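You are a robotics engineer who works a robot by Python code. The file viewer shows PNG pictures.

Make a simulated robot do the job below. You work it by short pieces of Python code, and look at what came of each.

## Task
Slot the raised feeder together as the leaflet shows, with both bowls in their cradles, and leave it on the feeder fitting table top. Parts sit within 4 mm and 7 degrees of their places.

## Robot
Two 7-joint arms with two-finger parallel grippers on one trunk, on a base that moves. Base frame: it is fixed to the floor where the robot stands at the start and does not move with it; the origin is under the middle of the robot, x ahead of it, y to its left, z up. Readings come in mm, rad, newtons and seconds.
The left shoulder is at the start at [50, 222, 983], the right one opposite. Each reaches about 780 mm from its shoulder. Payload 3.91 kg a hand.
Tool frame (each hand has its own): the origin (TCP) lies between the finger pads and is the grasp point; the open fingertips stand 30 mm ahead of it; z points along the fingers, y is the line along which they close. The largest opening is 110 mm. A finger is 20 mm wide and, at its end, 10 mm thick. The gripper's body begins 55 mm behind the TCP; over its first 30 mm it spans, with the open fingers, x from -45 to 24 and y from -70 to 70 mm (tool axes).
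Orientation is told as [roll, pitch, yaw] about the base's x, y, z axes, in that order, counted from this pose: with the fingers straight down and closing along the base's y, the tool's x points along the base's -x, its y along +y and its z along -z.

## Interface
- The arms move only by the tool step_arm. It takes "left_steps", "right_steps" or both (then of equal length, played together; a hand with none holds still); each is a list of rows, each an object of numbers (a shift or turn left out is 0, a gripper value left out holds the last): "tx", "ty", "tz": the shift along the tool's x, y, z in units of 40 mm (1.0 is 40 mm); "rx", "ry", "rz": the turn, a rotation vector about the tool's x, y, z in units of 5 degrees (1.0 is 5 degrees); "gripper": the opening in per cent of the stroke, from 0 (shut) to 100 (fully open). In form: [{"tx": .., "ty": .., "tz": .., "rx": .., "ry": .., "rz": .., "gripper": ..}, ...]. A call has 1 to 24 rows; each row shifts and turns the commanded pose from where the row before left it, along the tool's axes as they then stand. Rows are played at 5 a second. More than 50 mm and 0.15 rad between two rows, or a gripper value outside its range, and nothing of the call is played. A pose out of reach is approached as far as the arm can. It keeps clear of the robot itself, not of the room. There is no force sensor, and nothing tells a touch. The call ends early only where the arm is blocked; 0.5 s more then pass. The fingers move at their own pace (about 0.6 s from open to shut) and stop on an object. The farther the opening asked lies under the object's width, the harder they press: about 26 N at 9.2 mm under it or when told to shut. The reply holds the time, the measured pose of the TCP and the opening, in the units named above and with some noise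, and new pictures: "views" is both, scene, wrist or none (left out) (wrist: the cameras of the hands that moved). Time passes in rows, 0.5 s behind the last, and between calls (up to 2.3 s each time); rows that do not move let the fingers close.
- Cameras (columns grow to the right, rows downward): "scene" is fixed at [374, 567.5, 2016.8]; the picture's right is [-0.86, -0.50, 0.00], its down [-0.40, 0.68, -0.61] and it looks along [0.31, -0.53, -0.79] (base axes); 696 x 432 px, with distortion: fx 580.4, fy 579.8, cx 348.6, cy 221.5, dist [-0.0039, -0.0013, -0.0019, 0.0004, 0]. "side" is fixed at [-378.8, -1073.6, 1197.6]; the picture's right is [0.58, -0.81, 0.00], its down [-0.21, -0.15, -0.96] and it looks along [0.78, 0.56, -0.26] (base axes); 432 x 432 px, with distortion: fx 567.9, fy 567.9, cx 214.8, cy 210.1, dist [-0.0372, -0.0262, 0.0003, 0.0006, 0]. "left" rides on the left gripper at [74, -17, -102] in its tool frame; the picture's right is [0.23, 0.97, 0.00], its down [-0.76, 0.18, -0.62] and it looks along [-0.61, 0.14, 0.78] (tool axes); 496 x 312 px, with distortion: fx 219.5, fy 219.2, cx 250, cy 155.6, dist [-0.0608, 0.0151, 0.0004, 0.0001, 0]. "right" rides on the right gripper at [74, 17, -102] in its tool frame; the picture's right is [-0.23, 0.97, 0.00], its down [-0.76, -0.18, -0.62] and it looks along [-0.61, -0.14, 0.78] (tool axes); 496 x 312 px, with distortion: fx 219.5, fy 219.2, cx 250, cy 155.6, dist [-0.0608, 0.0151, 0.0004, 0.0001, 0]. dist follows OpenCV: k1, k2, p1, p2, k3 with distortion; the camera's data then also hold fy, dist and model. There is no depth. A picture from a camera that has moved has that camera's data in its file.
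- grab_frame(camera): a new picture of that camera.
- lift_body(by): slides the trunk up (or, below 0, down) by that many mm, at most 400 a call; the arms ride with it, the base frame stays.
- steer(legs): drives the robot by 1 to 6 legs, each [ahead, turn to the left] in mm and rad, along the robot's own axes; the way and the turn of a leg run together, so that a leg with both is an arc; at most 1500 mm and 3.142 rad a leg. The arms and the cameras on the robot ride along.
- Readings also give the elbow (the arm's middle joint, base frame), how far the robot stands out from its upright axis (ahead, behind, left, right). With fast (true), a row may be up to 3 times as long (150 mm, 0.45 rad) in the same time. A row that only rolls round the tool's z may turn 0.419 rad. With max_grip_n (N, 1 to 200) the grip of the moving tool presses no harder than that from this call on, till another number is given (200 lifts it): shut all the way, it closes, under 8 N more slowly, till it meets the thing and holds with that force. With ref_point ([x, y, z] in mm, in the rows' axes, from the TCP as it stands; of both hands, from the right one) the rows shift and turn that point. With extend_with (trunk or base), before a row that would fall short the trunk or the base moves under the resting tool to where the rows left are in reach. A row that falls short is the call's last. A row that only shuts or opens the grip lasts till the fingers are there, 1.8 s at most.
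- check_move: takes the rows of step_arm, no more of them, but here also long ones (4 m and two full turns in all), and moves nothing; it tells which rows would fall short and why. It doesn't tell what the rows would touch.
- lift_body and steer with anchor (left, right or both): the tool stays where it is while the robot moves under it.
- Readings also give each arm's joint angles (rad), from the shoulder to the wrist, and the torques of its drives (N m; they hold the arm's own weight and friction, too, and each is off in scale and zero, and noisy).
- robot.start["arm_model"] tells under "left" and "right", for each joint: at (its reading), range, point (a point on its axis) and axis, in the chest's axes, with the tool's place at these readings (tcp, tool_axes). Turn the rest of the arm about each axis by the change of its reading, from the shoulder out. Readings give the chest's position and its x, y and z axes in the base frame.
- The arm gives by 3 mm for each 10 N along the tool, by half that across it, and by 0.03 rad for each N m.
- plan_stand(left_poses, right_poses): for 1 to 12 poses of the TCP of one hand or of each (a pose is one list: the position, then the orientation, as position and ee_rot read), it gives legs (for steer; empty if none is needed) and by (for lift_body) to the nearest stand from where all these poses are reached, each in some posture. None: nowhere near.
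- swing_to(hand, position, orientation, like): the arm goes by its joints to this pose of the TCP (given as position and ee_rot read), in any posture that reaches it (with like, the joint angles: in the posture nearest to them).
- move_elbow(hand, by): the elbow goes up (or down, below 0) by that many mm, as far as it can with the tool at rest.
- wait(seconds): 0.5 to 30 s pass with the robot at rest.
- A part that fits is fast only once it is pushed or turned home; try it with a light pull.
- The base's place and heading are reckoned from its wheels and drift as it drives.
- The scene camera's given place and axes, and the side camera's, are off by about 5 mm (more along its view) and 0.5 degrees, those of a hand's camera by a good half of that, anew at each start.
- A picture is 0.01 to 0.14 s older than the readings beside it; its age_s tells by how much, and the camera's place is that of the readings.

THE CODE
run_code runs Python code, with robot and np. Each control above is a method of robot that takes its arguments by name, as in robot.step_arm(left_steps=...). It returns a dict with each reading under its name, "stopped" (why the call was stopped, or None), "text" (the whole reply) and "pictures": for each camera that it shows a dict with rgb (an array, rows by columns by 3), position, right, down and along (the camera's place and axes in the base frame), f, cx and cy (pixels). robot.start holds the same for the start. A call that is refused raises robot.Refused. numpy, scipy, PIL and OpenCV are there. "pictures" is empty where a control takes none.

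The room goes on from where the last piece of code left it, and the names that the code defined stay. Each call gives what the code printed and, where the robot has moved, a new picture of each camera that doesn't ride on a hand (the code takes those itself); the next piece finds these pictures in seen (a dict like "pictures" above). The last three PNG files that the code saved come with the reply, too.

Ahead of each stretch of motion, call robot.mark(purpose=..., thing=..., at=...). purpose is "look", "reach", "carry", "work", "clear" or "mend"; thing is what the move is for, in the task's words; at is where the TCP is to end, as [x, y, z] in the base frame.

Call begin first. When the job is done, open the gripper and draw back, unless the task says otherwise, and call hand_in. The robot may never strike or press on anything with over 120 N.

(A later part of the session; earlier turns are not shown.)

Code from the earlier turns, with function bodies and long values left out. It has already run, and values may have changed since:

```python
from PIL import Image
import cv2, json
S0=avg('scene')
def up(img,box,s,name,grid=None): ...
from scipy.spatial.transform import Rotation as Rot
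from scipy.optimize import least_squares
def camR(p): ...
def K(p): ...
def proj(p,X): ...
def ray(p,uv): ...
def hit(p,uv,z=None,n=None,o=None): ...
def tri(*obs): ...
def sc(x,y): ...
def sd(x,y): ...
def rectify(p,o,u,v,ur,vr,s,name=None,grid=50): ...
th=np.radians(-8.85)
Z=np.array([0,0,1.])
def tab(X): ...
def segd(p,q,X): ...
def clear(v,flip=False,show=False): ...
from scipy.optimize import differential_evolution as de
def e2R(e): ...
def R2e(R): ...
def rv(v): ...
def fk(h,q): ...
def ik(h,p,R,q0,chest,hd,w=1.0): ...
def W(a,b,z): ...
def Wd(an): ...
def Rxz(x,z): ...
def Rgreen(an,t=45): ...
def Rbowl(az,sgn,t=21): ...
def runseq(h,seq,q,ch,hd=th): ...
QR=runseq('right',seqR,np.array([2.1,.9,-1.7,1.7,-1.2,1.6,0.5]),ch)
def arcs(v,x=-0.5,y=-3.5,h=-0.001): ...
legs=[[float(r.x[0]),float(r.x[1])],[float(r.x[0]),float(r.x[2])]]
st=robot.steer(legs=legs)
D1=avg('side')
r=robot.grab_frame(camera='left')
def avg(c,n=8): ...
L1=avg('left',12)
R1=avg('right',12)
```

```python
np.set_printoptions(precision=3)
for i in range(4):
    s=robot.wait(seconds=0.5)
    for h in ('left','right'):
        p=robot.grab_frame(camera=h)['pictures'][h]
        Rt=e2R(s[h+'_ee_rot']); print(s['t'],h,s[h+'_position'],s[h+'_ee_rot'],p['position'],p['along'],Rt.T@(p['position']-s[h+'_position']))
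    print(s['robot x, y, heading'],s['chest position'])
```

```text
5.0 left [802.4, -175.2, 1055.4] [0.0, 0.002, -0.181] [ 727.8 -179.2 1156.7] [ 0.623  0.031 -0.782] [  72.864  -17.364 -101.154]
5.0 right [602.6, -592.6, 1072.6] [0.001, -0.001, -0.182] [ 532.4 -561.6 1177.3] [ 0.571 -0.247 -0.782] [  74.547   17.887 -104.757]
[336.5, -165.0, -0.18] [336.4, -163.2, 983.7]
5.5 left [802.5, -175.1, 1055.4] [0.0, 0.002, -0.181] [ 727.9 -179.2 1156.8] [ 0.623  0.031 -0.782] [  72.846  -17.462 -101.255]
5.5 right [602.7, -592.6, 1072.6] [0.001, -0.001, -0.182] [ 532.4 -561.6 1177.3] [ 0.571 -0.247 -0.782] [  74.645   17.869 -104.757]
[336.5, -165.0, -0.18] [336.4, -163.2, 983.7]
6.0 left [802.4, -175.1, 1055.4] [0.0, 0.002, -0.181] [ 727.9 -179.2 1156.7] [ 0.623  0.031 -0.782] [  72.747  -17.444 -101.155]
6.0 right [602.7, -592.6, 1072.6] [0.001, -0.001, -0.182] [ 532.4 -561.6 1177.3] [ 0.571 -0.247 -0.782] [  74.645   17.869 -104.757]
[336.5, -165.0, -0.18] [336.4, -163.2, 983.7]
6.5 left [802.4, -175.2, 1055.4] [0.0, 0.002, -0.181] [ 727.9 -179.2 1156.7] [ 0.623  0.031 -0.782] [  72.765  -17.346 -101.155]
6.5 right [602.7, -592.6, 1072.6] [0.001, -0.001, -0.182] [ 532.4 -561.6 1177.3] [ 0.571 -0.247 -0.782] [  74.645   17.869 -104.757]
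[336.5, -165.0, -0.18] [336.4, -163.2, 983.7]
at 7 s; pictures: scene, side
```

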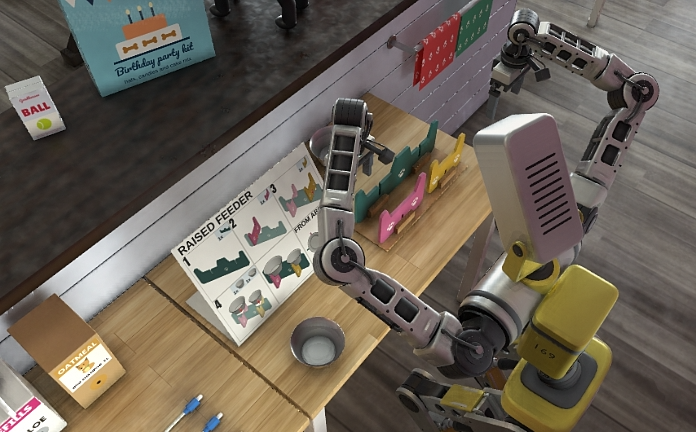

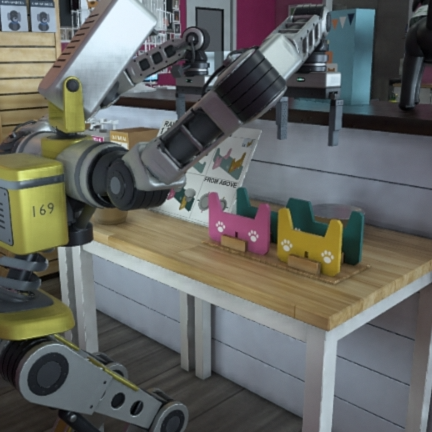

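```python
src=r'''
MOUNT={}
for h,sg in (('left',1),('right',-1)):
    M=np.array([[.228*sg,.9737,0],[-.7617,.1782*sg,-.6229],[-.6065,.142*sg,.7822]]); U,_,Vt=np.linalg.svd(M)
    MOUNT[h]=(np.array([74,-17.3*sg,-102.]),U@Vt)
def tool_from_cam(p,h):
    R=camR(p).T@MOUNT[h][1]; return p['position']-R@MOUNT[h][0],R
def meanpose(a,b):
    return (a[0]+b[0])/2, rv(Rot.from_matrix(b[1]@a[1].T).as_rotvec()/2)@a[1]
PR={}   # name -> [value, prior mean, prior sigma]
def par(n,v,s):
    v=np.atleast_1d(np.array(v,float)); PR[n]=[v.copy(),v.copy(),np.ones_like(v)*s]
def V(n):
    v=PR[n][0]; return v if len(v)>1 else v[0]
SN={}
def snap(name,st,pics,objs):
    s=dict(name=name,pics=pics,objs=dict(objs),tool={},w={},st=st)
    for h in ('left','right'):
        t=(np.array(st[h+'_position']),e2R(st[h+'_ee_rot']))
        if h in pics: t=meanpose(t,tool_from_cam(pics[h],h))
        s['tool'][h]=t; s['w'][h]=st[h+'_width']; par(name+h,np.zeros(6),np.array([.8]*3+[.0015]*3))
    SN[name]=s; return s
def tool(s,h):
    d=V(s['name']+h); p,R=s['tool'][h]; return p+d[:3],rv(d[3:])@R
def cam(s,c):
    p=dict(s['pics'][c]); d=V('cam'+c)
    if c in MOUNT:
        tp,R=tool(s,c); pos=tp+R@(MOUNT[c][0]+d[:3]); M=MOUNT[c][1]@rv(d[3:]).T@R.T
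    else: pos=p['position']+d[:3]; M=camR(p)@rv(d[3:]).T
    p['position']=pos; p['right'],p['down'],p['along']=M; return p
def outline(o):
    H,F,cb,ct,sw,sd,ch=[V(k) for k in ('H','F','cb','ct','sw','sd','ch')]
    if o!='green':
        L,r0,r1=V(o+'dim')
        h=[(sw,sd),(sw,ch),(sw+ch,0),(L-cb,0),(L,cb),(L,H-ct),(L-ct,H),(r1,H),(r0,F)]
        return np.array(h+[(-x,z) for x,z in h[::-1]])
    L,s1,s2=V('greendim'); _,a0,a1=V('pinkdim'); _,b0,b1=V('yellowdim'); gd=F-sd
    def cr(s,r0,r1): return [(s+r1,H),(s+r0,F),(s+sw+ch,F),(s+sw,F-ch),(s+sw,gd),(s-sw,gd),(s-sw,F-ch),(s-sw-ch,F),(s-r0,F),(s-r1,H)]
    return np.array([(L-cb,0),(L,cb),(L,H-ct),(L-ct,H)]+cr(s2,b0,b1)+cr(s1,a0,a1)+[(-L+ct,H),(-L,H-ct),(-L,cb),(-L+cb,0)])
def tabframe():
    x,y,z,t=V('table'); return np.array([x,y,z]),np.array([[np.sin(t),np.cos(t),0],[-np.cos(t),np.sin(t),0],[0,0,1]])
def opose(s,o):
    kind,key=s['objs'][o][:2]; d=V(key)
    if kind=='table': p,R=tabframe(); Rn=rv([0,0,s['objs'][o][2]])
    else: p,R=tool(s,kind); Rn=s['objs'][o][2]
    return p+R@d[:3],R@Rn@rv(d[3:])
def verts(s,o):
    # prism: front ring then back ring, in base frame
    if o in('green','pink','yellow'):
        q=outline(o); t=V('t')/2; p,R=opose(s,o)
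        X=np.vstack([np.c_[q[:,0],np.full(len(q),y),q[:,1]] for y in(-t,t)])
    elif o[:3]=='fin':
        h=o[4:]; sg=1 if o[3]=='+' else -1; p,R=tool(s,h); hw,tip=V('fing'); w=s['w'][h]/2+V('wofs')
        if s['w'][h]<12 and any(v[0]==h for v in s['objs'].values()): w=V('t')/2
        q=np.array([(hw,-35),(hw,tip),(-hw,tip),(-hw,-35)]); ys=sorted([sg*w,sg*(w+9)])
        X=np.vstack([np.c_[q[:,0],np.full(4,y),q[:,1]] for y in ys])
    return p+X@R.T
def prism_hit(Xv,c,Q,eps=0.7):
    # is the way from camera c to points Q blocked by prism with vertices Xv
    n=len(Xv)//2; ny=Xv[n]-Xv[0]; t=np.linalg.norm(ny); ny=ny/t; u=Xv[1]-Xv[0]; u/=np.linalg.norm(u); w=np.cross(u,ny); Bm=np.stack([u,ny,w]); 
    poly=((Xv[:n]-Xv[0])@Bm.T)[:,[0,2]]; cl=Bm@(c-Xv[0]); Ql=(Q-Xv[0])@Bm.T; D=Ql-cl; Ld=np.linalg.norm(D,axis=1); blocked=np.zeros(len(Q),bool)
    for f in np.linspace(.04,.96,7):
        k=(f*t-cl[1])/np.where(abs(D[:,1])<1e-9,1e-9,D[:,1]); ok=(k>0)&(k<1-eps/Ld); Y=(cl+k[:,None]*D)[:,[0,2]]
        ins=np.zeros(len(Q),bool)
        for i in range(n):
            a,b=poly[i],poly[(i+1)%n]
            if abs(a[1]-b[1])<1e-9: continue
            ins^=((a[1]>Y[:,1])!=(b[1]>Y[:,1]))&(Y[:,0]<(b[0]-a[0])*(Y[:,1]-a[1])/(b[1]-a[1])+a[0])
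        blocked|=ok&ins
    return blocked
def edges(Xv,c):
    # (i,j,silhouette) for edges that have a face towards the camera
    n=len(Xv)//2; ny=Xv[n]-Xv[0]; ny/=np.linalg.norm(ny)
    ar=sum(np.cross(Xv[i]-Xv[0],Xv[(i+1)%n]-Xv[0])@ny for i in range(n)); out=[]
    fs=[np.sign(ar)*np.cross(Xv[(i+1)%n]-Xv[i],ny)@(c-Xv[i])>0 for i in range(n)]
    ff=-ny@(c-Xv[0])>0; fb=ny@(c-Xv[n])>0
    for i in range(n):
        j=(i+1)%n
        if fs[i] or ff: out.append((i,j,fs[i]!=ff))
        if fs[i] or fb: out.append((n+i,n+j,fs[i]!=fb))
        if fs[i] or fs[j]: out.append((j,n+j,fs[i]!=fs[j]))
    return out
FING=['fin+left','fin-left','fin+right','fin-right']
def samples(s,c,o,step=2.0,end=1.5):
    p=cam(s,c); Xv=verts(s,o); I=[];J=[];Fr=[];Si=[]
    for i,j,sil in edges(Xv,p['position']):
        if min((Xv[[i,j]]-p['position'])@p['along'])<15: continue
        uv=proj(p,Xv[[i,j]]); L=min(np.linalg.norm(uv[1]-uv[0]),600)
        if L<2*end+.2: continue
        for f in np.linspace(end/L,1-end/L,max(1,int((L-2*end)/step)+1)): I.append(i);J.append(j);Fr.append(f);Si.append(sil)
    I,J,Fr,Si=np.array(I,int),np.array(J,int),np.array(Fr),np.array(Si,bool)
    if not len(I): return I,J,Fr,Si
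    Q=Xv[I]+(Xv[J]-Xv[I])*Fr[:,None]; uv=proj(p,Q); h,w=p['rgb'].shape[:2]
    dq=(Q-p['position']); ok=(uv[:,0]>3)&(uv[:,0]<w-4)&(uv[:,1]>3)&(uv[:,1]<h-4)&(dq@p['along']>.55*np.linalg.norm(dq,axis=1))
    for o2 in list(s['objs'])+FING: ok&=~prism_hit(verts(s,o2),p['position'],Q)
    if c=='left': ok&=uv[:,1]<164+uv[:,0]*.142-3
    if c=='right': ok&=uv[:,1]<218-uv[:,0]*.142-3
    return I[ok],J[ok],Fr[ok],Si[ok]
def overlay(s,c,box,k,name,objs=None,meas=None):
    p=cam(s,c); im=up(p['rgb'],box,k,None,10).copy()
    for o in objs or list(s['objs'])+FING:
        I,J,Fr,Si=samples(s,c,o,step=.8,end=.1)
        if not len(I): continue
        Xv=verts(s,o); uv=(proj(p,Xv[I]+(Xv[J]-Xv[I])*Fr[:,None])-box[:2]+.5)*k-.5
        for (x,y),si in zip(uv,Si): cv2.circle(im,(int(round(x)),int(round(y))),1,(255,0,0) if si else (0,80,255),-1)
    if name: Image.fromarray(im).save(name)
    return im
def solve(resf,names,loss='soft_l1',verbose=True):
    sz=[len(PR[n][0]) for n in names]; sig=np.concatenate([PR[n][2] for n in names]); mu=np.concatenate([PR[n][1] for n in names])
    x0=(np.concatenate([PR[n][0] for n in names])-mu)/sig
    def put(x):
        v=mu+x*sig; k=0
        for n,m in zip(names,sz): PR[n][0]=v[k:k+m].copy(); k+=m
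    def f(x):
        put(x); r=resf(); r=np.sign(r)*np.sqrt(np.log1p(r*r/4)*4); return np.r_[r,x]
    r=least_squares(f,x0,diff_step=None,max_nfev=15,x_scale=1.0,ftol=1e-5); put(r.x)
    sd=np.sqrt(np.diag(np.linalg.inv(r.jac.T@r.jac)))*sig; k=0
    for n,m in zip(names,sz):
        if verbose: print(n,PR[n][0],'+-',sd[k:k+m])
        k+=m
    return r
'''
exec(src); open('/workdir/lib.py','w').write(src)
for c in('scene','side'): par('cam'+c,np.zeros(6),np.array([7]*3+[.009]*3))
for c in('left','right'): par('cam'+c,np.zeros(6),np.array([2.5]*3+[.005]*3))
for k,v,s in (('H',127,4),('F',82,4),('cb',14,3),('ct',7,2),('sw',5,1),('sd',41,2),('ch',.5,.5),('t',9,1),('wofs',0,.4)): par(k,v,s)
par('fing',[10,30],np.array([.3,.7]))
par('pinkdim',[98,54,70],4); par('yellowdim',[83,42,57],4); par('greendim',[186,-89,101],5)
par('table',[665.4,233.5,735,th],np.array([30,30,10,.05]))
for o,a,b in (('green',659,252),('pink',557,162),('yellow',767,162)): par(o+'0',[a,b,4,0,0,0],np.array([10,10,2,.02,.001,.01]))
OBJ={o:('table',o+'0',0) for o in('green','pink','yellow')}
S1=avg('scene');D1=avg('side');L1=avg('left',12);R1=avg('right',12); st1=s=robot.wait(seconds=0.5)
s1=snap('s1',st1,dict(scene=S0,side=D1,left=L1,right=R1),OBJ)
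def z3(x,y): return (x/3-.5,y/3-.5)
def zz(x,y,x0,y0,k): return (x0+x/k-.5,y0+y/k-.5)
# named points in the table frame
NP={'tFR':[942,0,0],'tFL':[0,0,0],'rFL':[463,135,4],'rFR':[860,135,4],'rBL':[463,285,4],'lBR':[441,247,2],'lBL':[17,247,2],'lTR':[437,390,265],
    'ppL':[504,157,48],'ppR':[613,157,48],'ypL':[713,157,48],'ypR':[822,157,48],'gp':[668,247,48]}
for k,v in NP.items(): par(k,v,np.array([10,10,5.]))
PR['tFL'][2][:]=.01; PR['tFR'][2][1:]=.01
PO=[(s1,'scene',k,uv) for k,uv in dict(tFR=(520.5,173),tFL=(311,418),rFL=sc(525,878),rFR=sc(1008,368),lBR=(350,235.3),lBL=(238.3,346),lTR=(303.5,142),ppL=sc(545,727),ppR=sc(689,578),ypL=sc(813,451),ypR=sc(940,320),gp=sc(610,406)).items()]
PO+=[(s1,'side',k,uv) for k,uv in dict(tFR=(328.5,318),rFL=sd(72,434),rFR=sd(868,678),lTR=(261,129.5),ppL=sd(183,341),ppR=sd(380,396),ypL=sd(579,451),ypR=sd(824,521),lBL=(130,204)).items()]
PO+=[(s1,'right',k,uv) for k,uv in dict(tFR=z3(531,38),rFL=zz(940,62,340,20,8),rFR=zz(64,160,235,60,9),lBR=zz(888,500,340,20,8),ppL=zz(838,272,340,20,8),ppR=zz(313,385,340,20,8),ypL=zz(783,186,235,60,9),ypR=zz(246,306,235,60,9)).items()]
PO+=[(s1,'left',k,uv) for k,uv in dict(lBR=zz(978,478,90,0,8),lBL=z3(1251,321),rBL=zz(874,640,90,0,8),gp=z3(168,126)).items()]
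# fingertip points in tool frames: (snap, camera, hand, side, x sign, extra y, uv)
FO=[(s1,'left','left',-1,1,0,zz(578,755,90,0,8)),(s1,'left','left',-1,-1,0,zz(578,965,90,0,8)),(s1,'left','left',1,1,0,z3(985,395)),(s1,'left','left',1,-1,0,z3(955,455)),
    (s1,'right','right',1,1,0,zz(875,265,235,60,9)),(s1,'right','right',1,-1,0,zz(868,495,235,60,9)),(s1,'right','right',-1,1,0,z3(516,374)),(s1,'right','right',-1,-1,0,z3(546,433)),
    (s1,'side','right',1,1,0,zz(848,629,160,50,7)),(s1,'side','right',1,-1,0,zz(888,624,160,50,7)),(s1,'side','right',-1,1,0,zz(1175,672,160,50,7))]
def res_pts():
    r=[]; p0,R=tabframe(); C={}
    def cc(s,c):
        if (s['name'],c) not in C: C[s['name'],c]=cam(s,c)
        return C[s['name'],c]
    for s,c,k,uv in PO: r.append((proj(cc(s,c),p0+R@V(k))[0]-uv)/.5)
    hw,tip=V('fing')
    for s,c,h,sg,xs,ey,uv in FO:
        p,Rt=tool(s,h); r.append((proj(cc(s,c),p+Rt@[xs*hw,sg*(s['w'][h]/2+V('wofs')+ey),tip])[0]-uv)/.6)
    return np.concatenate(r)
r=solve(res_pts,['camscene','camside','camleft','camright','table','s1left','s1right','fing','wofs']+list(NP))
print(res_pts().reshape(-1,2).round(1).tolist())
```

```text
camscene [ 0.516 -0.959 -0.954  0.    -0.    -0.004] +- [5.787 4.896 5.278 0.003 0.004 0.003]
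camside [ 3.812 -3.825  3.978  0.007  0.    -0.003] +- [4.974 3.185 3.946 0.003 0.004 0.003]
camleft [-0.204  2.912  4.413  0.004 -0.    -0.002] +- [0.746 0.672 1.031 0.003 0.004 0.003]
camright [-1.366 -0.37  -2.554  0.002 -0.001 -0.003] +- [0.694 0.615 1.044 0.003 0.004 0.003]
table [663.896 232.927 739.914  -0.159] +- [2.37  2.24  1.783 0.003]
s1left [ 0.101 -0.14  -0.021 -0.    -0.    -0.   ] +- [0.765 0.771 0.765 0.001 0.001 0.001]
s1right [-0.157  0.203 -0.05  -0.     0.     0.001] +- [0.761 0.766 0.755 0.001 0.001 0.001]
fing [ 9.39  29.909] +- [0.16  0.656]
wofs [0.354] +- [0.31]
tFR [937.638  -0.     -0.   ] +- [2.497 0.01  0.01 ]
tFL [-0. -0. -0.] +- [0.01 0.01 0.01]
rFL [461.176 137.491   4.858] +- [1.939 1.265 1.563]
rFR [859.241 135.892   5.884] +- [2.398 1.138 1.385]
rBL [460.152 287.197   4.099] +- [2.298 2.48  4.896]
lBR [440.2   246.028   2.761] +- [1.92  1.39  1.917]
lBL [ 18.574 245.577   4.937] +- [1.566 1.981 2.224]
lTR [439.413 393.135 265.484] +- [2.219 2.038 2.051]
ppL [505.42  161.895  49.484] +- [1.968 1.236 1.498]
ppR [615.335 161.389  49.545] +- [2.077 1.169 1.444]
ypL [715.251 160.7    49.974] +- [2.188 1.153 1.403]
ypR [824.781 160.124  49.535] +- [2.327 1.166 1.365]
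gp [677.885 252.132  50.001] +- [4.003 2.255 4.437]
[[-0.1, -0.1], [-0.0, -0.2], [-0.5, -0.2], [-0.1, -0.7], [0.2, 0.1], [0.1, 0.1], [-0.0, -0.2], [-0.1, 0.1], [0.2, 0.3], [0.2, 0.2], [0.5, 0.5], [-0.3, 0.2], [-0.2, -0.4], [-0.6, -0.5], [-1.3, 0.6], [-0.2, 0.2], [0.4, -0.0], [0.7, 0.1], [0.9, 0.1], [0.6, -0.1], [-0.5, 0.1], [-0.3, 0.2], [-0.5, -0.2], [-0.3, 0.4], [-0.0, 0.1], [0.1, -0.2], [0.3, -0.1], [0.5, -0.2], [0.5, -0.1], [0.1, 0.0], [-0.2, 0.2], [-0.0, -0.0], [-0.0, -0.1], [-0.0, 0.6], [0.3, 0.4], [0.9, -2.2], [-1.2, -0.2], [-0.7, 0.4], [0.9, 0.5], [-0.8, -1.9], [0.6, 0.3], [-0.3, 0.2], [0.3, -0.2], [0.1, -0.1]]
at 7 s; pictures: scene, side
```

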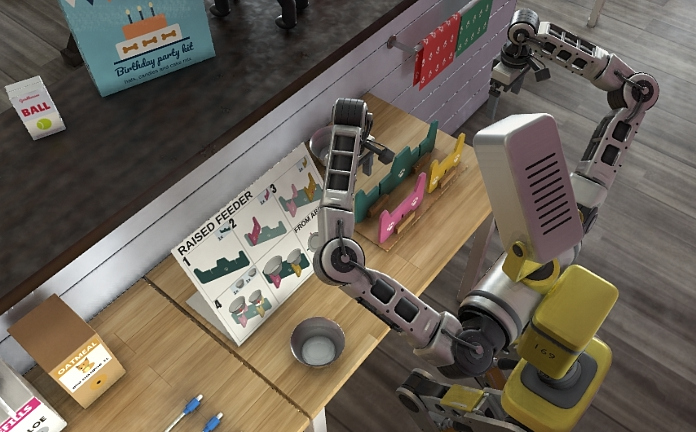

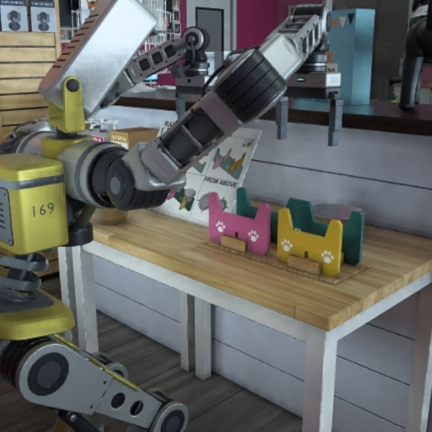

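```python
src2=r'''
from scipy.ndimage import map_coordinates
def measure(s,c,o,rad=2.5,crease=False,step=2.0,mask=None,ming=5):
    I,J,Fr,Si=samples(s,c,o,step)
    if not crease: I,J,Fr,Si=I[Si],J[Si],Fr[Si],Si[Si]
    if not len(I): return None
    p=cam(s,c); Xv=verts(s,o); D=Xv[J]-Xv[I]; Q=Xv[I]+D*Fr[:,None]; uv=proj(p,Q); t=proj(p,Q+D*.01)-uv; t/=np.linalg.norm(t,axis=1)[:,None]; n=np.c_[-t[:,1],t[:,0]]
    ks=np.arange(-rad-.5,rad+.51,.125); img=p['rgb'].astype(float); prof=0
    for off in(-.7,0,.7):
        pp=uv[:,None]+n[:,None]*ks[None,:,None]+t[:,None]*off
        prof=prof+np.stack([map_coordinates(img[...,k],[pp[...,1],pp[...,0]],order=3,mode='nearest') for k in range(3)],-1)/3
    gr=np.linalg.norm(prof[:,8:]-prof[:,:-8],axis=2); kk=ks[4:-4]
    pk=np.zeros_like(gr,bool); pk[:,1:-1]=(gr[:,1:-1]>=gr[:,:-2])&(gr[:,1:-1]>=gr[:,2:])
    sc_=np.where(pk,gr*np.exp(-.5*(kk/(rad*.8))**2),0); b=sc_.argmax(1); ok=sc_.max(1)>ming
    if mask is not None: ok&=mask(uv)
    if not ok.any(): return None
    return dict(s=s,c=c,o=o,I=I[ok],J=J[ok],Fr=Fr[ok],n=n[ok],uv=(uv+n*kk[b][:,None])[ok],sig=.6)
def res_edges(MS):
    C={};Xs={};r=[]
    for m in MS:
        s=m['s']; k=(s['name'],m['c']); k2=(s['name'],m['o'])
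        if k not in C: C[k]=cam(s,m['c'])
        if k2 not in Xs: Xs[k2]=verts(s,m['o'])
        Xv=Xs[k2]; Q=Xv[m['I']]+(Xv[m['J']]-Xv[m['I']])*m['Fr'][:,None]
        r.append(((proj(C[k],Q)-m['uv'])*m['n']).sum(1)/m['sig'])
    return np.concatenate(r)
def meas_all(lst,rad,**kw):
    MS=[measure(*a[:3],rad=rad,**{**kw,**(a[3] if len(a)>3 else {})}) for a in lst]; return [m for m in MS if m]
def rep(MS):
    for m in MS:
        r=res_edges([m])*m['sig']; print(m['s']['name'],m['c'],m['o'],len(r),'med abs %.2f'%np.median(abs(r)),end=' | ')
    print()
'''
exec(src2); open('/workdir/lib2.py','w').write(src2)
for o,a,b in (('green',661,255),('pink',560,166),('yellow',770,165)): par(o+'0',[a,b,5,0,0,0],np.array([10,10,2,.02,.001,.01]))
SHAPE=['H','F','cb','ct','sw','sd','ch','t','pinkdim','yellowdim','greendim']
lst=[(s1,c,o) for c in('scene','side','left','right') for o in OBJ]
for rad in (3,2.5,1.5):
    MS=meas_all(lst,rad)
    r=solve(lambda:res_edges(MS),SHAPE+[o+'0' for o in OBJ],verbose=rad==1.5)
rep(MS)
overlay(s1,'right',(235,20,496,170),5,'a.png'); overlay(s1,'left',(0,0,230,140),5,'b.png'); overlay(s1,'side',(200,175,370,285),7,'c.png');
```

```text
H [126.844] +- [0.384]
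F [81.747] +- [0.322]
cb [15.785] +- [0.494]
ct [8.162] +- [0.471]
sw [5.105] +- [0.201]
sd [42.381] +- [0.839]
ch [0.494] +- [0.477]
t [9.326] +- [0.227]
pinkdim [97.802 56.025 74.06 ] +- [0.219 0.367 0.325]
yellowdim [81.413 43.685 58.556] +- [0.199 0.403 0.404]
greendim [186.743 -88.122 102.542] +- [0.167 0.241 0.266]
green0 [662.821 256.043   3.927  -0.002  -0.     -0.006] +- [0.157 0.188 0.319 0.002 0.001 0.001]
pink0 [560.145 166.64    4.549  -0.004   0.     -0.007] +- [0.169 0.204 0.315 0.003 0.001 0.001]
yellow0 [770.326 164.065   5.4    -0.01   -0.     -0.002] +- [0.169 0.255 0.319 0.003 0.001 0.002]
s1 scene green 136 med abs 0.24 | s1 scene pink 86 med abs 0.23 | s1 scene yellow 68 med abs 0.38 | s1 side green 105 med abs 0.23 | s1 side pink 106 med abs 0.37 | s1 side yellow 118 med abs 0.24 | s1 left green 178 med abs 0.22 | s1 left pink 34 med abs 0.39 | s1 right green 216 med abs 0.30 | s1 right pink 144 med abs 0.32 | s1 right yellow 113 med abs 0.27 |
at 7 s; pictures: a.png, b.png, c.png
```

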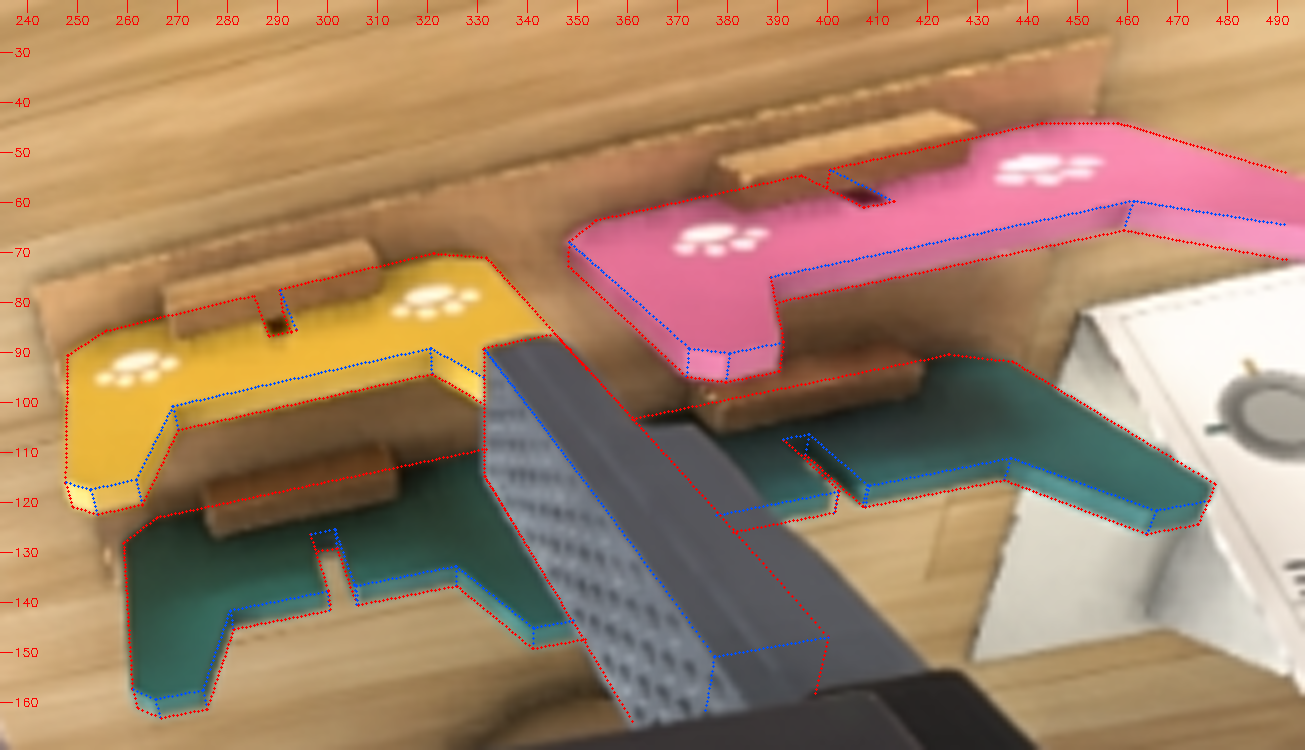

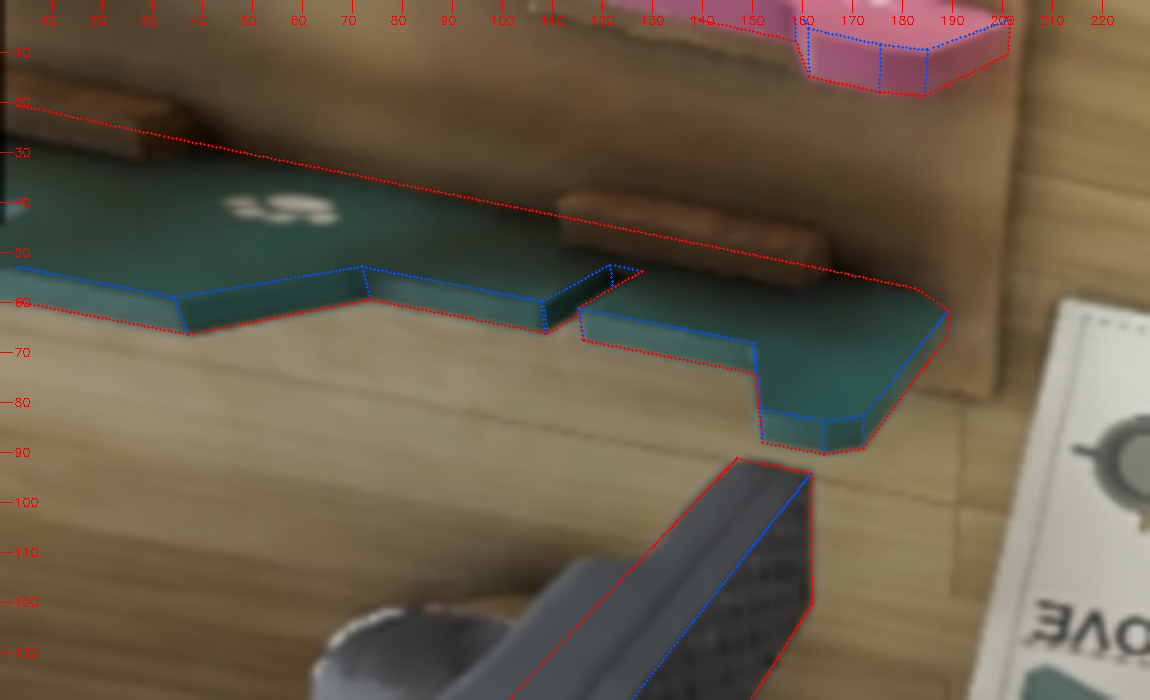

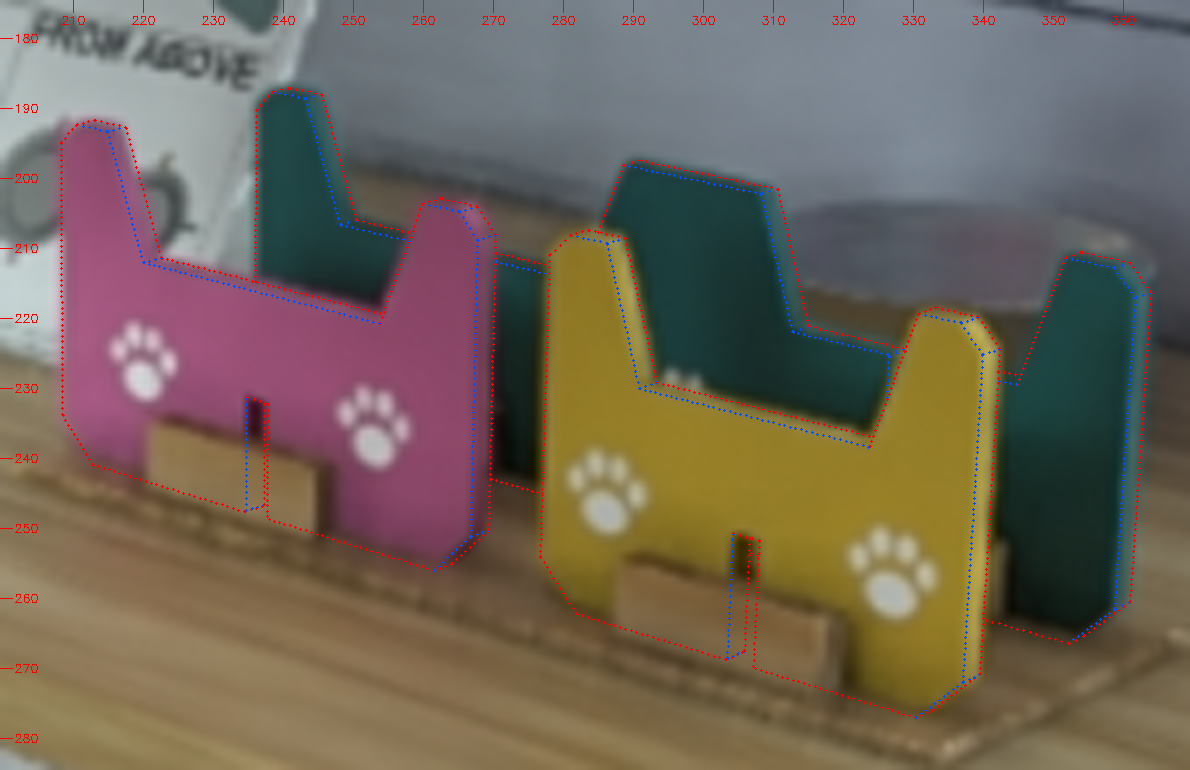

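```python
ALLC=['camscene','camside','camleft','camright','table','s1left','s1right','fing','wofs']
for it in range(2):
    MS=meas_all(lst,1.5)
    r=solve(lambda:np.r_[res_edges(MS)*.7,res_pts()],ALLC+list(NP)+SHAPE+[o+'0' for o in OBJ],verbose=False)
for k in ALLC+SHAPE+[o+'0' for o in OBJ]+['rFL','lBR','lBL']: print(k,V(k))
T0,RT=tabframe(); A,B=RT[:,0],RT[:,1]
def circ(c,r,n=360,R=np.eye(3)):
    t=np.linspace(0,2*np.pi,n+1); return c+r*(np.outer(np.cos(t),R[:,0])+np.outer(np.sin(t),R[:,1]))
def dpoly(uv,Pl):
    a=Pl[:-1]; d=Pl[1:]-a; out=[]
    for u in np.atleast_2d(uv):
        t=np.clip(((u-a)*d).sum(1)/(d*d).sum(1),0,1); e=u-a-t[:,None]*d; i=np.argmin((e*e).sum(1)); out.append((d[i,0]*e[i,1]-d[i,1]*e[i,0])/np.linalg.norm(d[i]))
    return np.array(out)
par('sb',[132,96,62,55,42],10); par('lb',[656,488,78,58,54],np.array([20,20,10,10,10]))
BO=[('sb','scene',1,[zz(x,y,280,305,12) for x,y in [(450,132),(640,182),(760,310),(782,430),(745,580),(600,715),(330,726),(180,630),(122,440),(160,310),(300,172)]]),
('sb','side',1,[zz(x,y,80,185,16) for x,y in [(128,303),(828,265),(560,198),(400,378),(640,355)]]),
('sb','side',0,[zz(x,y,80,185,16) for x,y in [(480,638),(262,585),(740,565)]]),('sb','scene',0,[zz(455,760,280,305,12)]),
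('sb','left',1,[z3(1178,85),z3(1260,169),z3(1200,145),z3(1350,135),z3(1440,45)]),
('lb','scene',1,[zz(x,y,300,115,12) for x,y in [(440,118),(620,160),(745,270),(765,345),(700,475),(560,558),(400,577),(250,535),(135,430),(112,350),(150,250),(270,160)]]),
('lb','scene',0,[zz(x,y,300,115,12) for x,y in [(440,660),(300,625),(590,605)]]),
('lb','side',1,[(332,203.3),(363.5,212),(335,218.5)]),('lb','left',1,[z3(188,415),z3(250,365),z3(420,495)])]
def res_b():
    r=[]
    for o,c,top,uv in BO:
        a,b,R1_,h,R0_=V(o); r.append(dpoly(np.array(uv),proj(cam(s1,c),circ(W(a,b,h*top),R1_ if top else R0_)))/.5)
    return np.concatenate(r)
solve(res_b,['sb','lb']); print(res_b().round(1))
rectify(cam(s1,'scene'),T0,A,B,(-20,620),(-30,320),2,'a.png',grid=20);
```

```text
camscene [ 7.768  0.217 -1.785 -0.     0.001 -0.009]
camside [ 3.192 -3.895  3.941  0.008  0.001 -0.004]
camleft [ 1.079  2.948  4.175  0.004 -0.006 -0.001]
camright [-0.914  0.022 -3.558  0.003 -0.    -0.001]
table [667.344 232.542 739.32   -0.162]
s1left [-0.623 -0.115 -0.182 -0.    -0.001 -0.001]
s1right [ 0.478  0.164  0.126 -0.     0.     0.   ]
fing [ 9.439 29.994]
wofs 0.6596695782753199
H 127.66942964634724
F 82.69370818351699
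cb 16.16573513858767
ct 7.714271004586735
sw 4.937003718811142
sd 42.41018235426806
ch 0.6075502055069536
t 9.134671390916134
pinkdim [97.713 56.079 73.872]
yellowdim [81.69  43.697 58.515]
greendim [186.885 -87.976 102.585]
green0 [662.486 255.815   4.085   0.004   0.     -0.003]
pink0 [559.799 166.291   4.7     0.001   0.     -0.002]
yellow0 [769.957 164.376   4.798  -0.009  -0.      0.   ]
rFL [460.411 136.656   5.656]
lBR [439.582 244.865   4.132]
lBL [ 18.076 243.67    6.231]
sb [130.82   91.031  63.086  56.747  43.385] +- [0.46  0.42  0.321 0.658 1.219]
lb [643.642 464.8    78.689  58.219  51.445] +- [0.807 0.911 0.401 0.991 1.407]
[ 0.8 -0.  -0.1 -1.  -0.   1.   0.5  1.7  0.7  0.3  0.7  1.3 -0.2  2.3 -1.7 -2.3 -4.2  2.3  1.  -1.   0.7 -2.3 -0.6 -4.4 -2.6  0.7  0.4  1.3  1.6
 -0.2 -0.2 -0.  -0.4 -0.2  0.5 -0.1 -0.5  0.1  0.5 -0.6 -0.8 -2.   1.1 -0.1 -0.8  0.4]
at 7 s; pictures: a.png
```

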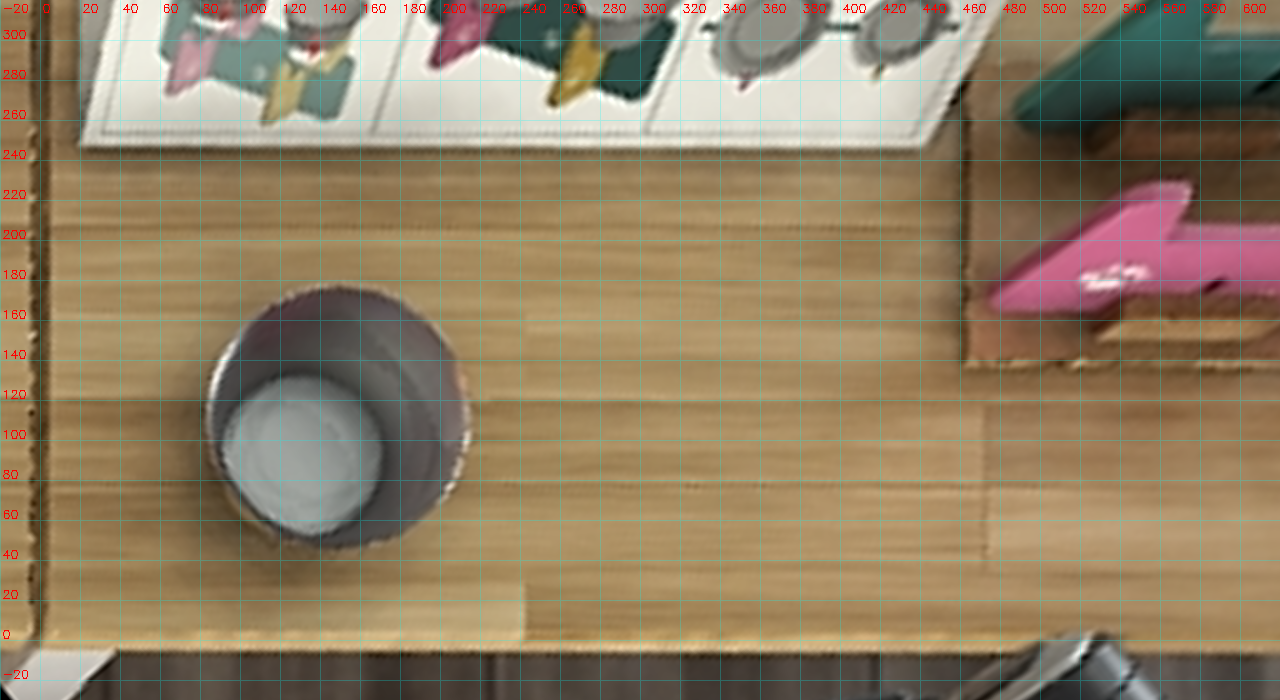

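```python
def clear(v,show=False):
    a,b,an=v; g=np.array([np.cos(an),np.sin(an)]); n=np.array([-g[1],g[0]]); c=np.array([a,b])
    segs=[(c-187*g,c+187*g),(c-88*g-98*n,c-88*g+98*n),(c+102.6*g-82*n,c+102.6*g+82*n)]
    X=np.vstack([np.linspace(p,q,80) for p,q in segs])
    bowl=np.linalg.norm(X-[131,91],axis=1).min()-63-4.5
    leaf=(245+7-X[:,1]).min()-1.5
    edge=X[:,1].min()+6
    rack=np.max(np.stack([459-X[:,0],136-X[:,1]]),0).min()-4.5
    if show: print('bowl,leaf,edge,rack',np.array([bowl,leaf,edge,rack]),[ (p.round(),q.round()) for p,q in segs])
    return min(bowl,leaf,edge,rack)
r=de(lambda v:-clear(v),[(200,600),(40,220),(-1.2,0)],seed=1,tol=1e-5); print(r.x[:2],np.degrees(r.x[2])); clear(r.x,True)
src3=r'''
ST=st1
def cur(h): return np.array(ST[h+'_position']),e2R(ST[h+'_ee_rot'])
def mkrows(p,R,poses,grips=None):
    rows=[]
    for i,(p2,R2) in enumerate(poses):
        t=R.T@(p2-p)/40; w=np.degrees(Rot.from_matrix(R.T@R2).as_rotvec())/5
        row=dict(zip(('tx','ty','tz','rx','ry','rz'),map(float,np.r_[t,w])))
        if grips is not None and grips[i] is not None: row['gripper']=float(grips[i])
        rows.append(row); p,R=p2,R2
    return rows
from scipy.interpolate import PchipInterpolator
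def path(way,n=None,v=40,w=.125,ease=True):
    # smooth path through poses, sampled to rows
    Ps=np.array([a[0] for a in way]); Rs=[a[1] for a in way]
    seg=[max(np.linalg.norm(Ps[i+1]-Ps[i])/v,Rot.from_matrix(Rs[i].T@Rs[i+1]).magnitude()/w,1e-3) for i in range(len(way)-1)]
    u=np.r_[0,np.cumsum(seg)]; f=PchipInterpolator(u,Ps)
    Q=[Rot.from_matrix(R).as_quat() for R in Rs]
    for i in range(1,len(Q)):
        if Q[i]@Q[i-1]<0: Q[i]=-Q[i]
    fq=PchipInterpolator(u,np.array(Q))
    if n is None: n=int(np.ceil(u[-1]))+(2 if ease and u[-1]>1.5 else 0)
    wt=np.ones(n)
    if ease and n>=4: wt[0]=.5; wt[-1]=.35; wt[-2]=.75
    return [(f(x),Rot.from_quat(fq(x)).as_matrix()) for x in np.cumsum(wt)/wt.sum()*u[-1]]
def show(s):
    for h in('left','right'):
        p=np.array(s[h+'_position']); print(h,'tab',tab(p).round(1),'rot',np.degrees(s[h+'_ee_rot']).round(2),'w',s[h+'_width'],'q',s[h+'_joint angles'],'tq',s[h+'_joint torques'])
    print('t',s['t'],'stopped',s['stopped'],'chest',s['chest position'])
def go(left=None,right=None,gl=None,gr=None,check=False,**kw):
    global ST
    a={}; n=max(len(left or []),len(right or []))
    for h,ps,gs in(('left',left,gl),('right',right,gr)):
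        if ps is None: continue
        ps=list(ps)+[ps[-1]]*(n-len(ps))
        if gs is not None: gs=[gs]*n if np.isscalar(gs) else list(gs)+[gs[-1]]*(n-len(gs))
        a[h+'_steps']=mkrows(*CMD[h],ps,gs)
    if check: print(robot.check_move(**a)['text']); return
    ST=robot.step_arm(**a,**kw)
    for h,ps in(('left',left),('right',right)):
        if ps is not None: CMD[h]=ps[-1] if not ST['stopped'] else cur(h)
    show(ST)
    for h,ps in(('left',left),('right',right)):
        if ps is not None: print(h,'miss',RT.T@(cur(h)[0]-ps[-1][0]),np.degrees(RT.T@Rot.from_matrix(cur(h)[1]@ps[-1][1].T).as_rotvec()))
    if ST['stopped']: print(ST['text'])
    return ST
def allpics(cs=('scene','side','left','right'),n=6): return {c:avg(c,n) for c in cs}
'''
exec(src3); open('/workdir/lib3.py','w').write(src3)
CMD={h:cur(h) for h in('left','right')}
print(tab(cur('left')[0]),tab(cur('right')[0]),tab(ST['chest position']))
Rp=Rxz(A,-Z)
pl=path([CMD['left'],(W(535,166.3,175),Rp)]); print(len(pl)); go(left=pl,check=True)
ch=np.array(ST['chest position']); hd=ST['robot x, y, heading'][2]
Rg=Rgreen(0); gp=W(662.5+12,255.8,4+127.7-13); gpre=gp-Rg[:,2]*85
qg,e,m=ik('right',gpre,Rg,QR['green pre'],ch,hd); print(qg,e,m,R2e(Rg))
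q0=np.array(ST['right_joint angles'])
for f in np.linspace(0,1,9):
    p,R,pp=fk('right',q0+(qg-q0)*f); Rc=rv([0,0,hd]); print(tab(Rc@p+ch).round(),tab(Rc@pp[3]+ch).round(),tab(Rc@pp[5]+ch).round())
```

```text
[318.253 116.827] -17.571296239588815
bowl,leaf,edge,rack [13.679 13.679 13.679 13.679] [(array([140., 173.]), array([497.,  60.])), (array([205.,  50.]), array([264., 237.])), (array([391.,   8.]), array([441., 164.]))]
[380.525 199.234 316.08 ] [824.732  69.683 333.28 ] [ 444.064 -262.57   244.38 ]
15
every row is in reach
[ 2.001  0.882 -2.1    1.115 -0.463  1.443 -1.506] 0.0011371396281317022 [0.966 1.284 0.466 1.08  2.399 0.564 1.495] [ 0.     0.785 -1.733]
[825.  68. 334.] [ 906. -189.  421.] [825.  69. 524.]
[882.  54. 308.] [ 934. -225.  378.] [929.  40. 491.]
[912.  55. 265.] [ 953. -238.  326.] [1004.   27.  428.]
[913.  76. 217.] [ 963. -226.  277.] [1040.   42.  354.]
[886. 113. 179.] [ 964. -192.  241.] [1037.   83.  290.]
[841. 155. 156.] [ 956. -146.  226.] [1004.  138.  252.]
[791. 195. 150.] [940. -97. 236.] [955. 191. 245.]
[751. 228. 157.] [917. -56. 269.] [906. 232. 267.]
[735. 256. 179.] [889. -32. 320.] [869. 256. 313.]
at 7 s; pictures: scene, side
```

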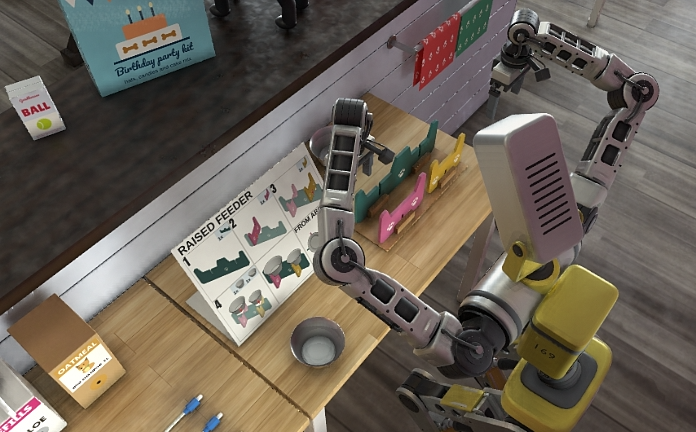

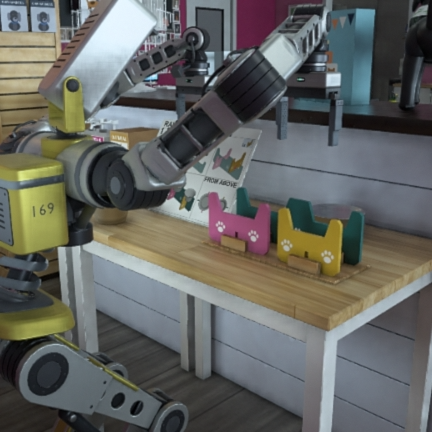

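```python
gpre0=W(790,250,270)
qg,e,m=ik('right',gpre0,Rg,qg,ch,hd); print(qg,e,m,R2e(Rg))
for f in np.linspace(0,1,9):
    p,R,pp=fk('right',q0+(qg-q0)*f); Rc=rv([0,0,hd]); tips=[tab(Rc@(p+R@[0,y,30])+ch).round() for y in(-65,65)]; print(tab(Rc@p+ch).round(),tips,tab(Rc@pp[3]+ch).round())
```

```text
[ 2.155  0.793 -2.217  0.788 -0.352  1.757 -1.558] 0.03076527960705372 [0.812 1.194 0.349 0.753 2.511 0.25  1.444] [ 0.     0.785 -1.733]
[825.  68. 334.] [array([890.,  67., 304.]), array([760.,  70., 304.])] [ 906. -189.  421.]
[891.  48. 312.] [array([940.,  26., 265.]), array([825.,  74., 302.])] [ 935. -227.  375.]
[927.  44. 269.] [array([952.,  10., 212.]), array([870.,  87., 277.])] [ 955. -238.  320.]
[932.  65. 222.] [array([933.,  22., 165.]), array([886., 117., 239.])] [ 964. -221.  269.]
[908. 103. 187.] [array([896.,  53., 138.]), array([870., 161., 205.])] [ 963. -180.  236.]
[868. 150. 173.] [array([852.,  91., 135.]), array([831., 210., 185.])] [ 952. -129.  228.]
[827. 193. 182.] [array([811., 128., 154.]), array([789., 253., 183.])] [932. -79. 249.]
[797. 227. 213.] [array([781., 161., 192.]), array([764., 289., 201.])] [904. -42. 294.]
[790. 250. 270.] [array([769., 185., 249.]), array([769., 315., 249.])] [871. -30. 356.]
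at 7 s; pictures: none, as the robot has not moved
```

```python
robot.mark(purpose='reach',thing='green spine panel',at=gp.round(1).tolist())
ST=robot.swing_to(hand='right',position=gpre0.tolist(),orientation=R2e(Rg).tolist(),like=qg.tolist()); show(ST); print(ST['text'])
CMD['right']=cur('right'); print(gpre0,R2e(Rg))
s2=snap('s2',ST,allpics(),OBJ)
overlay(s2,'right',(100,0,400,210),4,'a.png');
```

```text
left tab [380.5 199.2 316. ] rot [  0.     0.11 -10.37] w 110.1 q [2.037, 0.267, -1.391, 1.176, -1.241, 2.007, -2.117] tq [12.42, 0.19, 2.97, -1.21, -0.1, 0.08, 0.12]
right tab [789.7 250.9 271. ] rot [ -0.06  45.03 -99.12] w 109.8 q [2.119, 0.81, -2.11, 0.785, -0.424, 1.775, -1.527] tq [12.22, -4.01, 4.39, -1.73, 0.67, -0.01, -0.09]
t 12.1 stopped None chest [336.4, -163.2, 983.2]
t: 12.1
left_position: [802.4, -175.2, 1055.3]
left_ee_rot: [0.0, 0.002, -0.181]
left_width: 110.1
left_joint angles: [2.037, 0.267, -1.391, 1.176, -1.241, 2.007, -2.117]
left_joint torques: [12.42, 0.19, 2.97, -1.21, -0.1, 0.08, 0.12]
left_elbow: [690.8, 58.8, 1117.8]
right_position: [787.2, -587.3, 1010.3]
right_ee_rot: [-0.001, 0.786, -1.73]
right_width: 109.8
right_joint angles: [2.119, 0.81, -2.11, 0.785, -0.424, 1.775, -1.527]
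right_joint torques: [12.22, -4.01, 4.39, -1.73, 0.67, -0.01, -0.09]
right_elbow: [498.5, -624.1, 1087.2]
trunk travel left (down, up): [-225.0, 257.0]
robot x, y, heading: [336.5, -165.0, -0.18]
stands out: [589.0, 293.0, 350.0, 521.0]
chest position: [336.4, -163.2, 983.2]
chest axes: [[0.9839, -0.1788, 0.0], [0.1788, 0.9839, 0.0], [0.0, 0.0, 1.0]]
[ 786.26  -587.494 1009.32 ] [ 0.     0.785 -1.733]
at 12 s; pictures: scene, side, a.png
```

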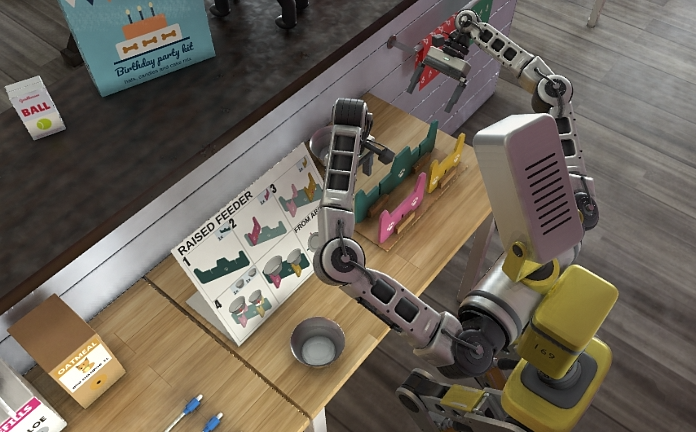

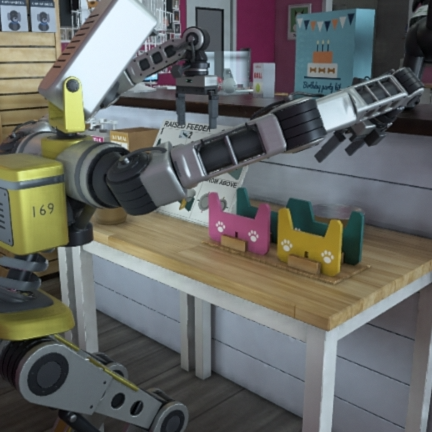

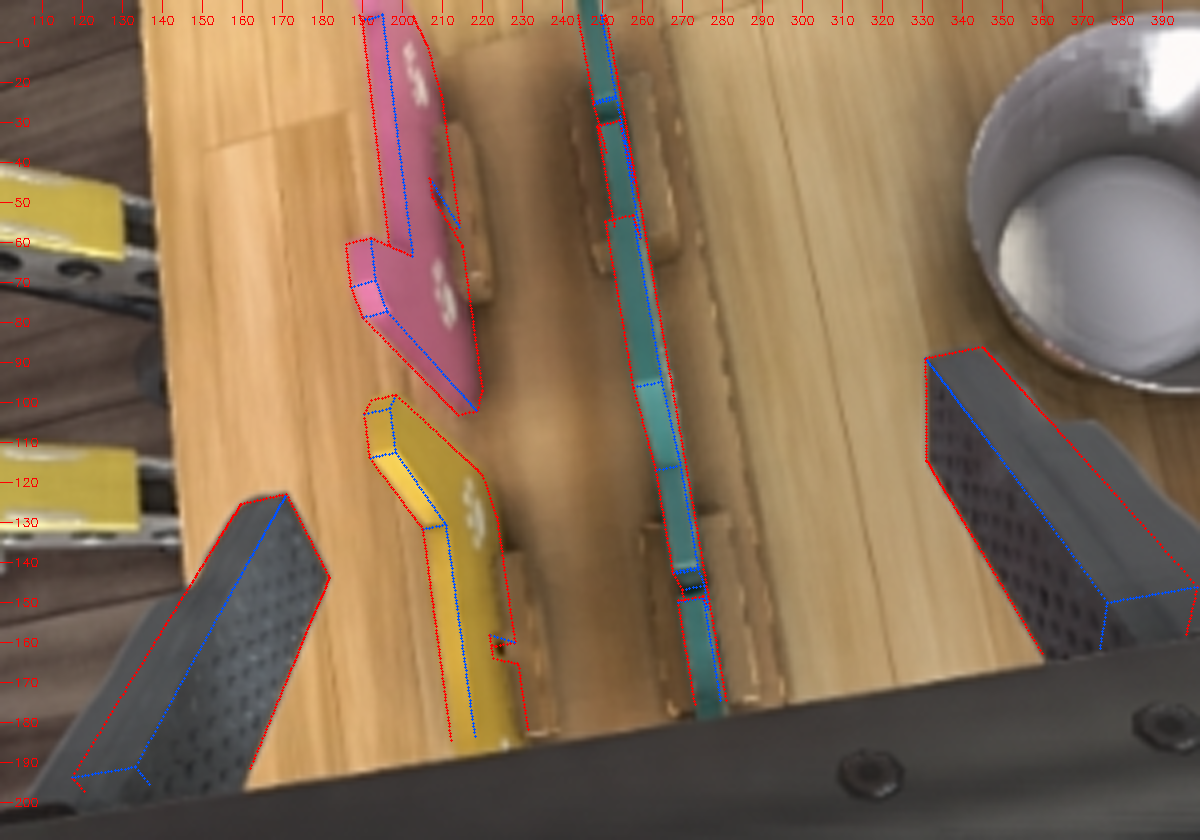

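```python
pk=W(559.8-22,166.3,87.5)
robot.mark(purpose='reach',thing='pink cross panel',at=pk.round(1).tolist())
pl=path([CMD['left'],(pk+Z*75,Rp)])
go(left=pl,gl=np.linspace(100,36,len(pl)))
s3=snap('s3',ST,allpics(),OBJ)
overlay(s3,'left',(60,0,400,210),4,'a.png'); overlay(s3,'side',(170,100,400,290),5,'b.png');
```

```text
left tab [538.9 168.4 161.6] rot [ 0.06 -0.06 80.9 ] w 40.3 q [2.018, -0.082, -1.81, 1.229, -1.059, 1.482, -0.318] tq [12.56, 2.81, 2.97, -1.86, -0.13, -0.11, 0.14]
right tab [789.7 250.9 270.8] rot [  0.06  45.03 -99.01] w 109.8 q [2.119, 0.81, -2.11, 0.787, -0.424, 1.773, -1.529] tq [12.51, -4.04, 4.25, -1.57, 0.76, -0.07, -0.03]
t 15.6 stopped None chest [336.5, -163.2, 983.5]
left miss [ 1.091  2.146 -0.92 ] [-0.057  0.057  0.211]
at 16 s; pictures: scene, side, a.png, b.png
```

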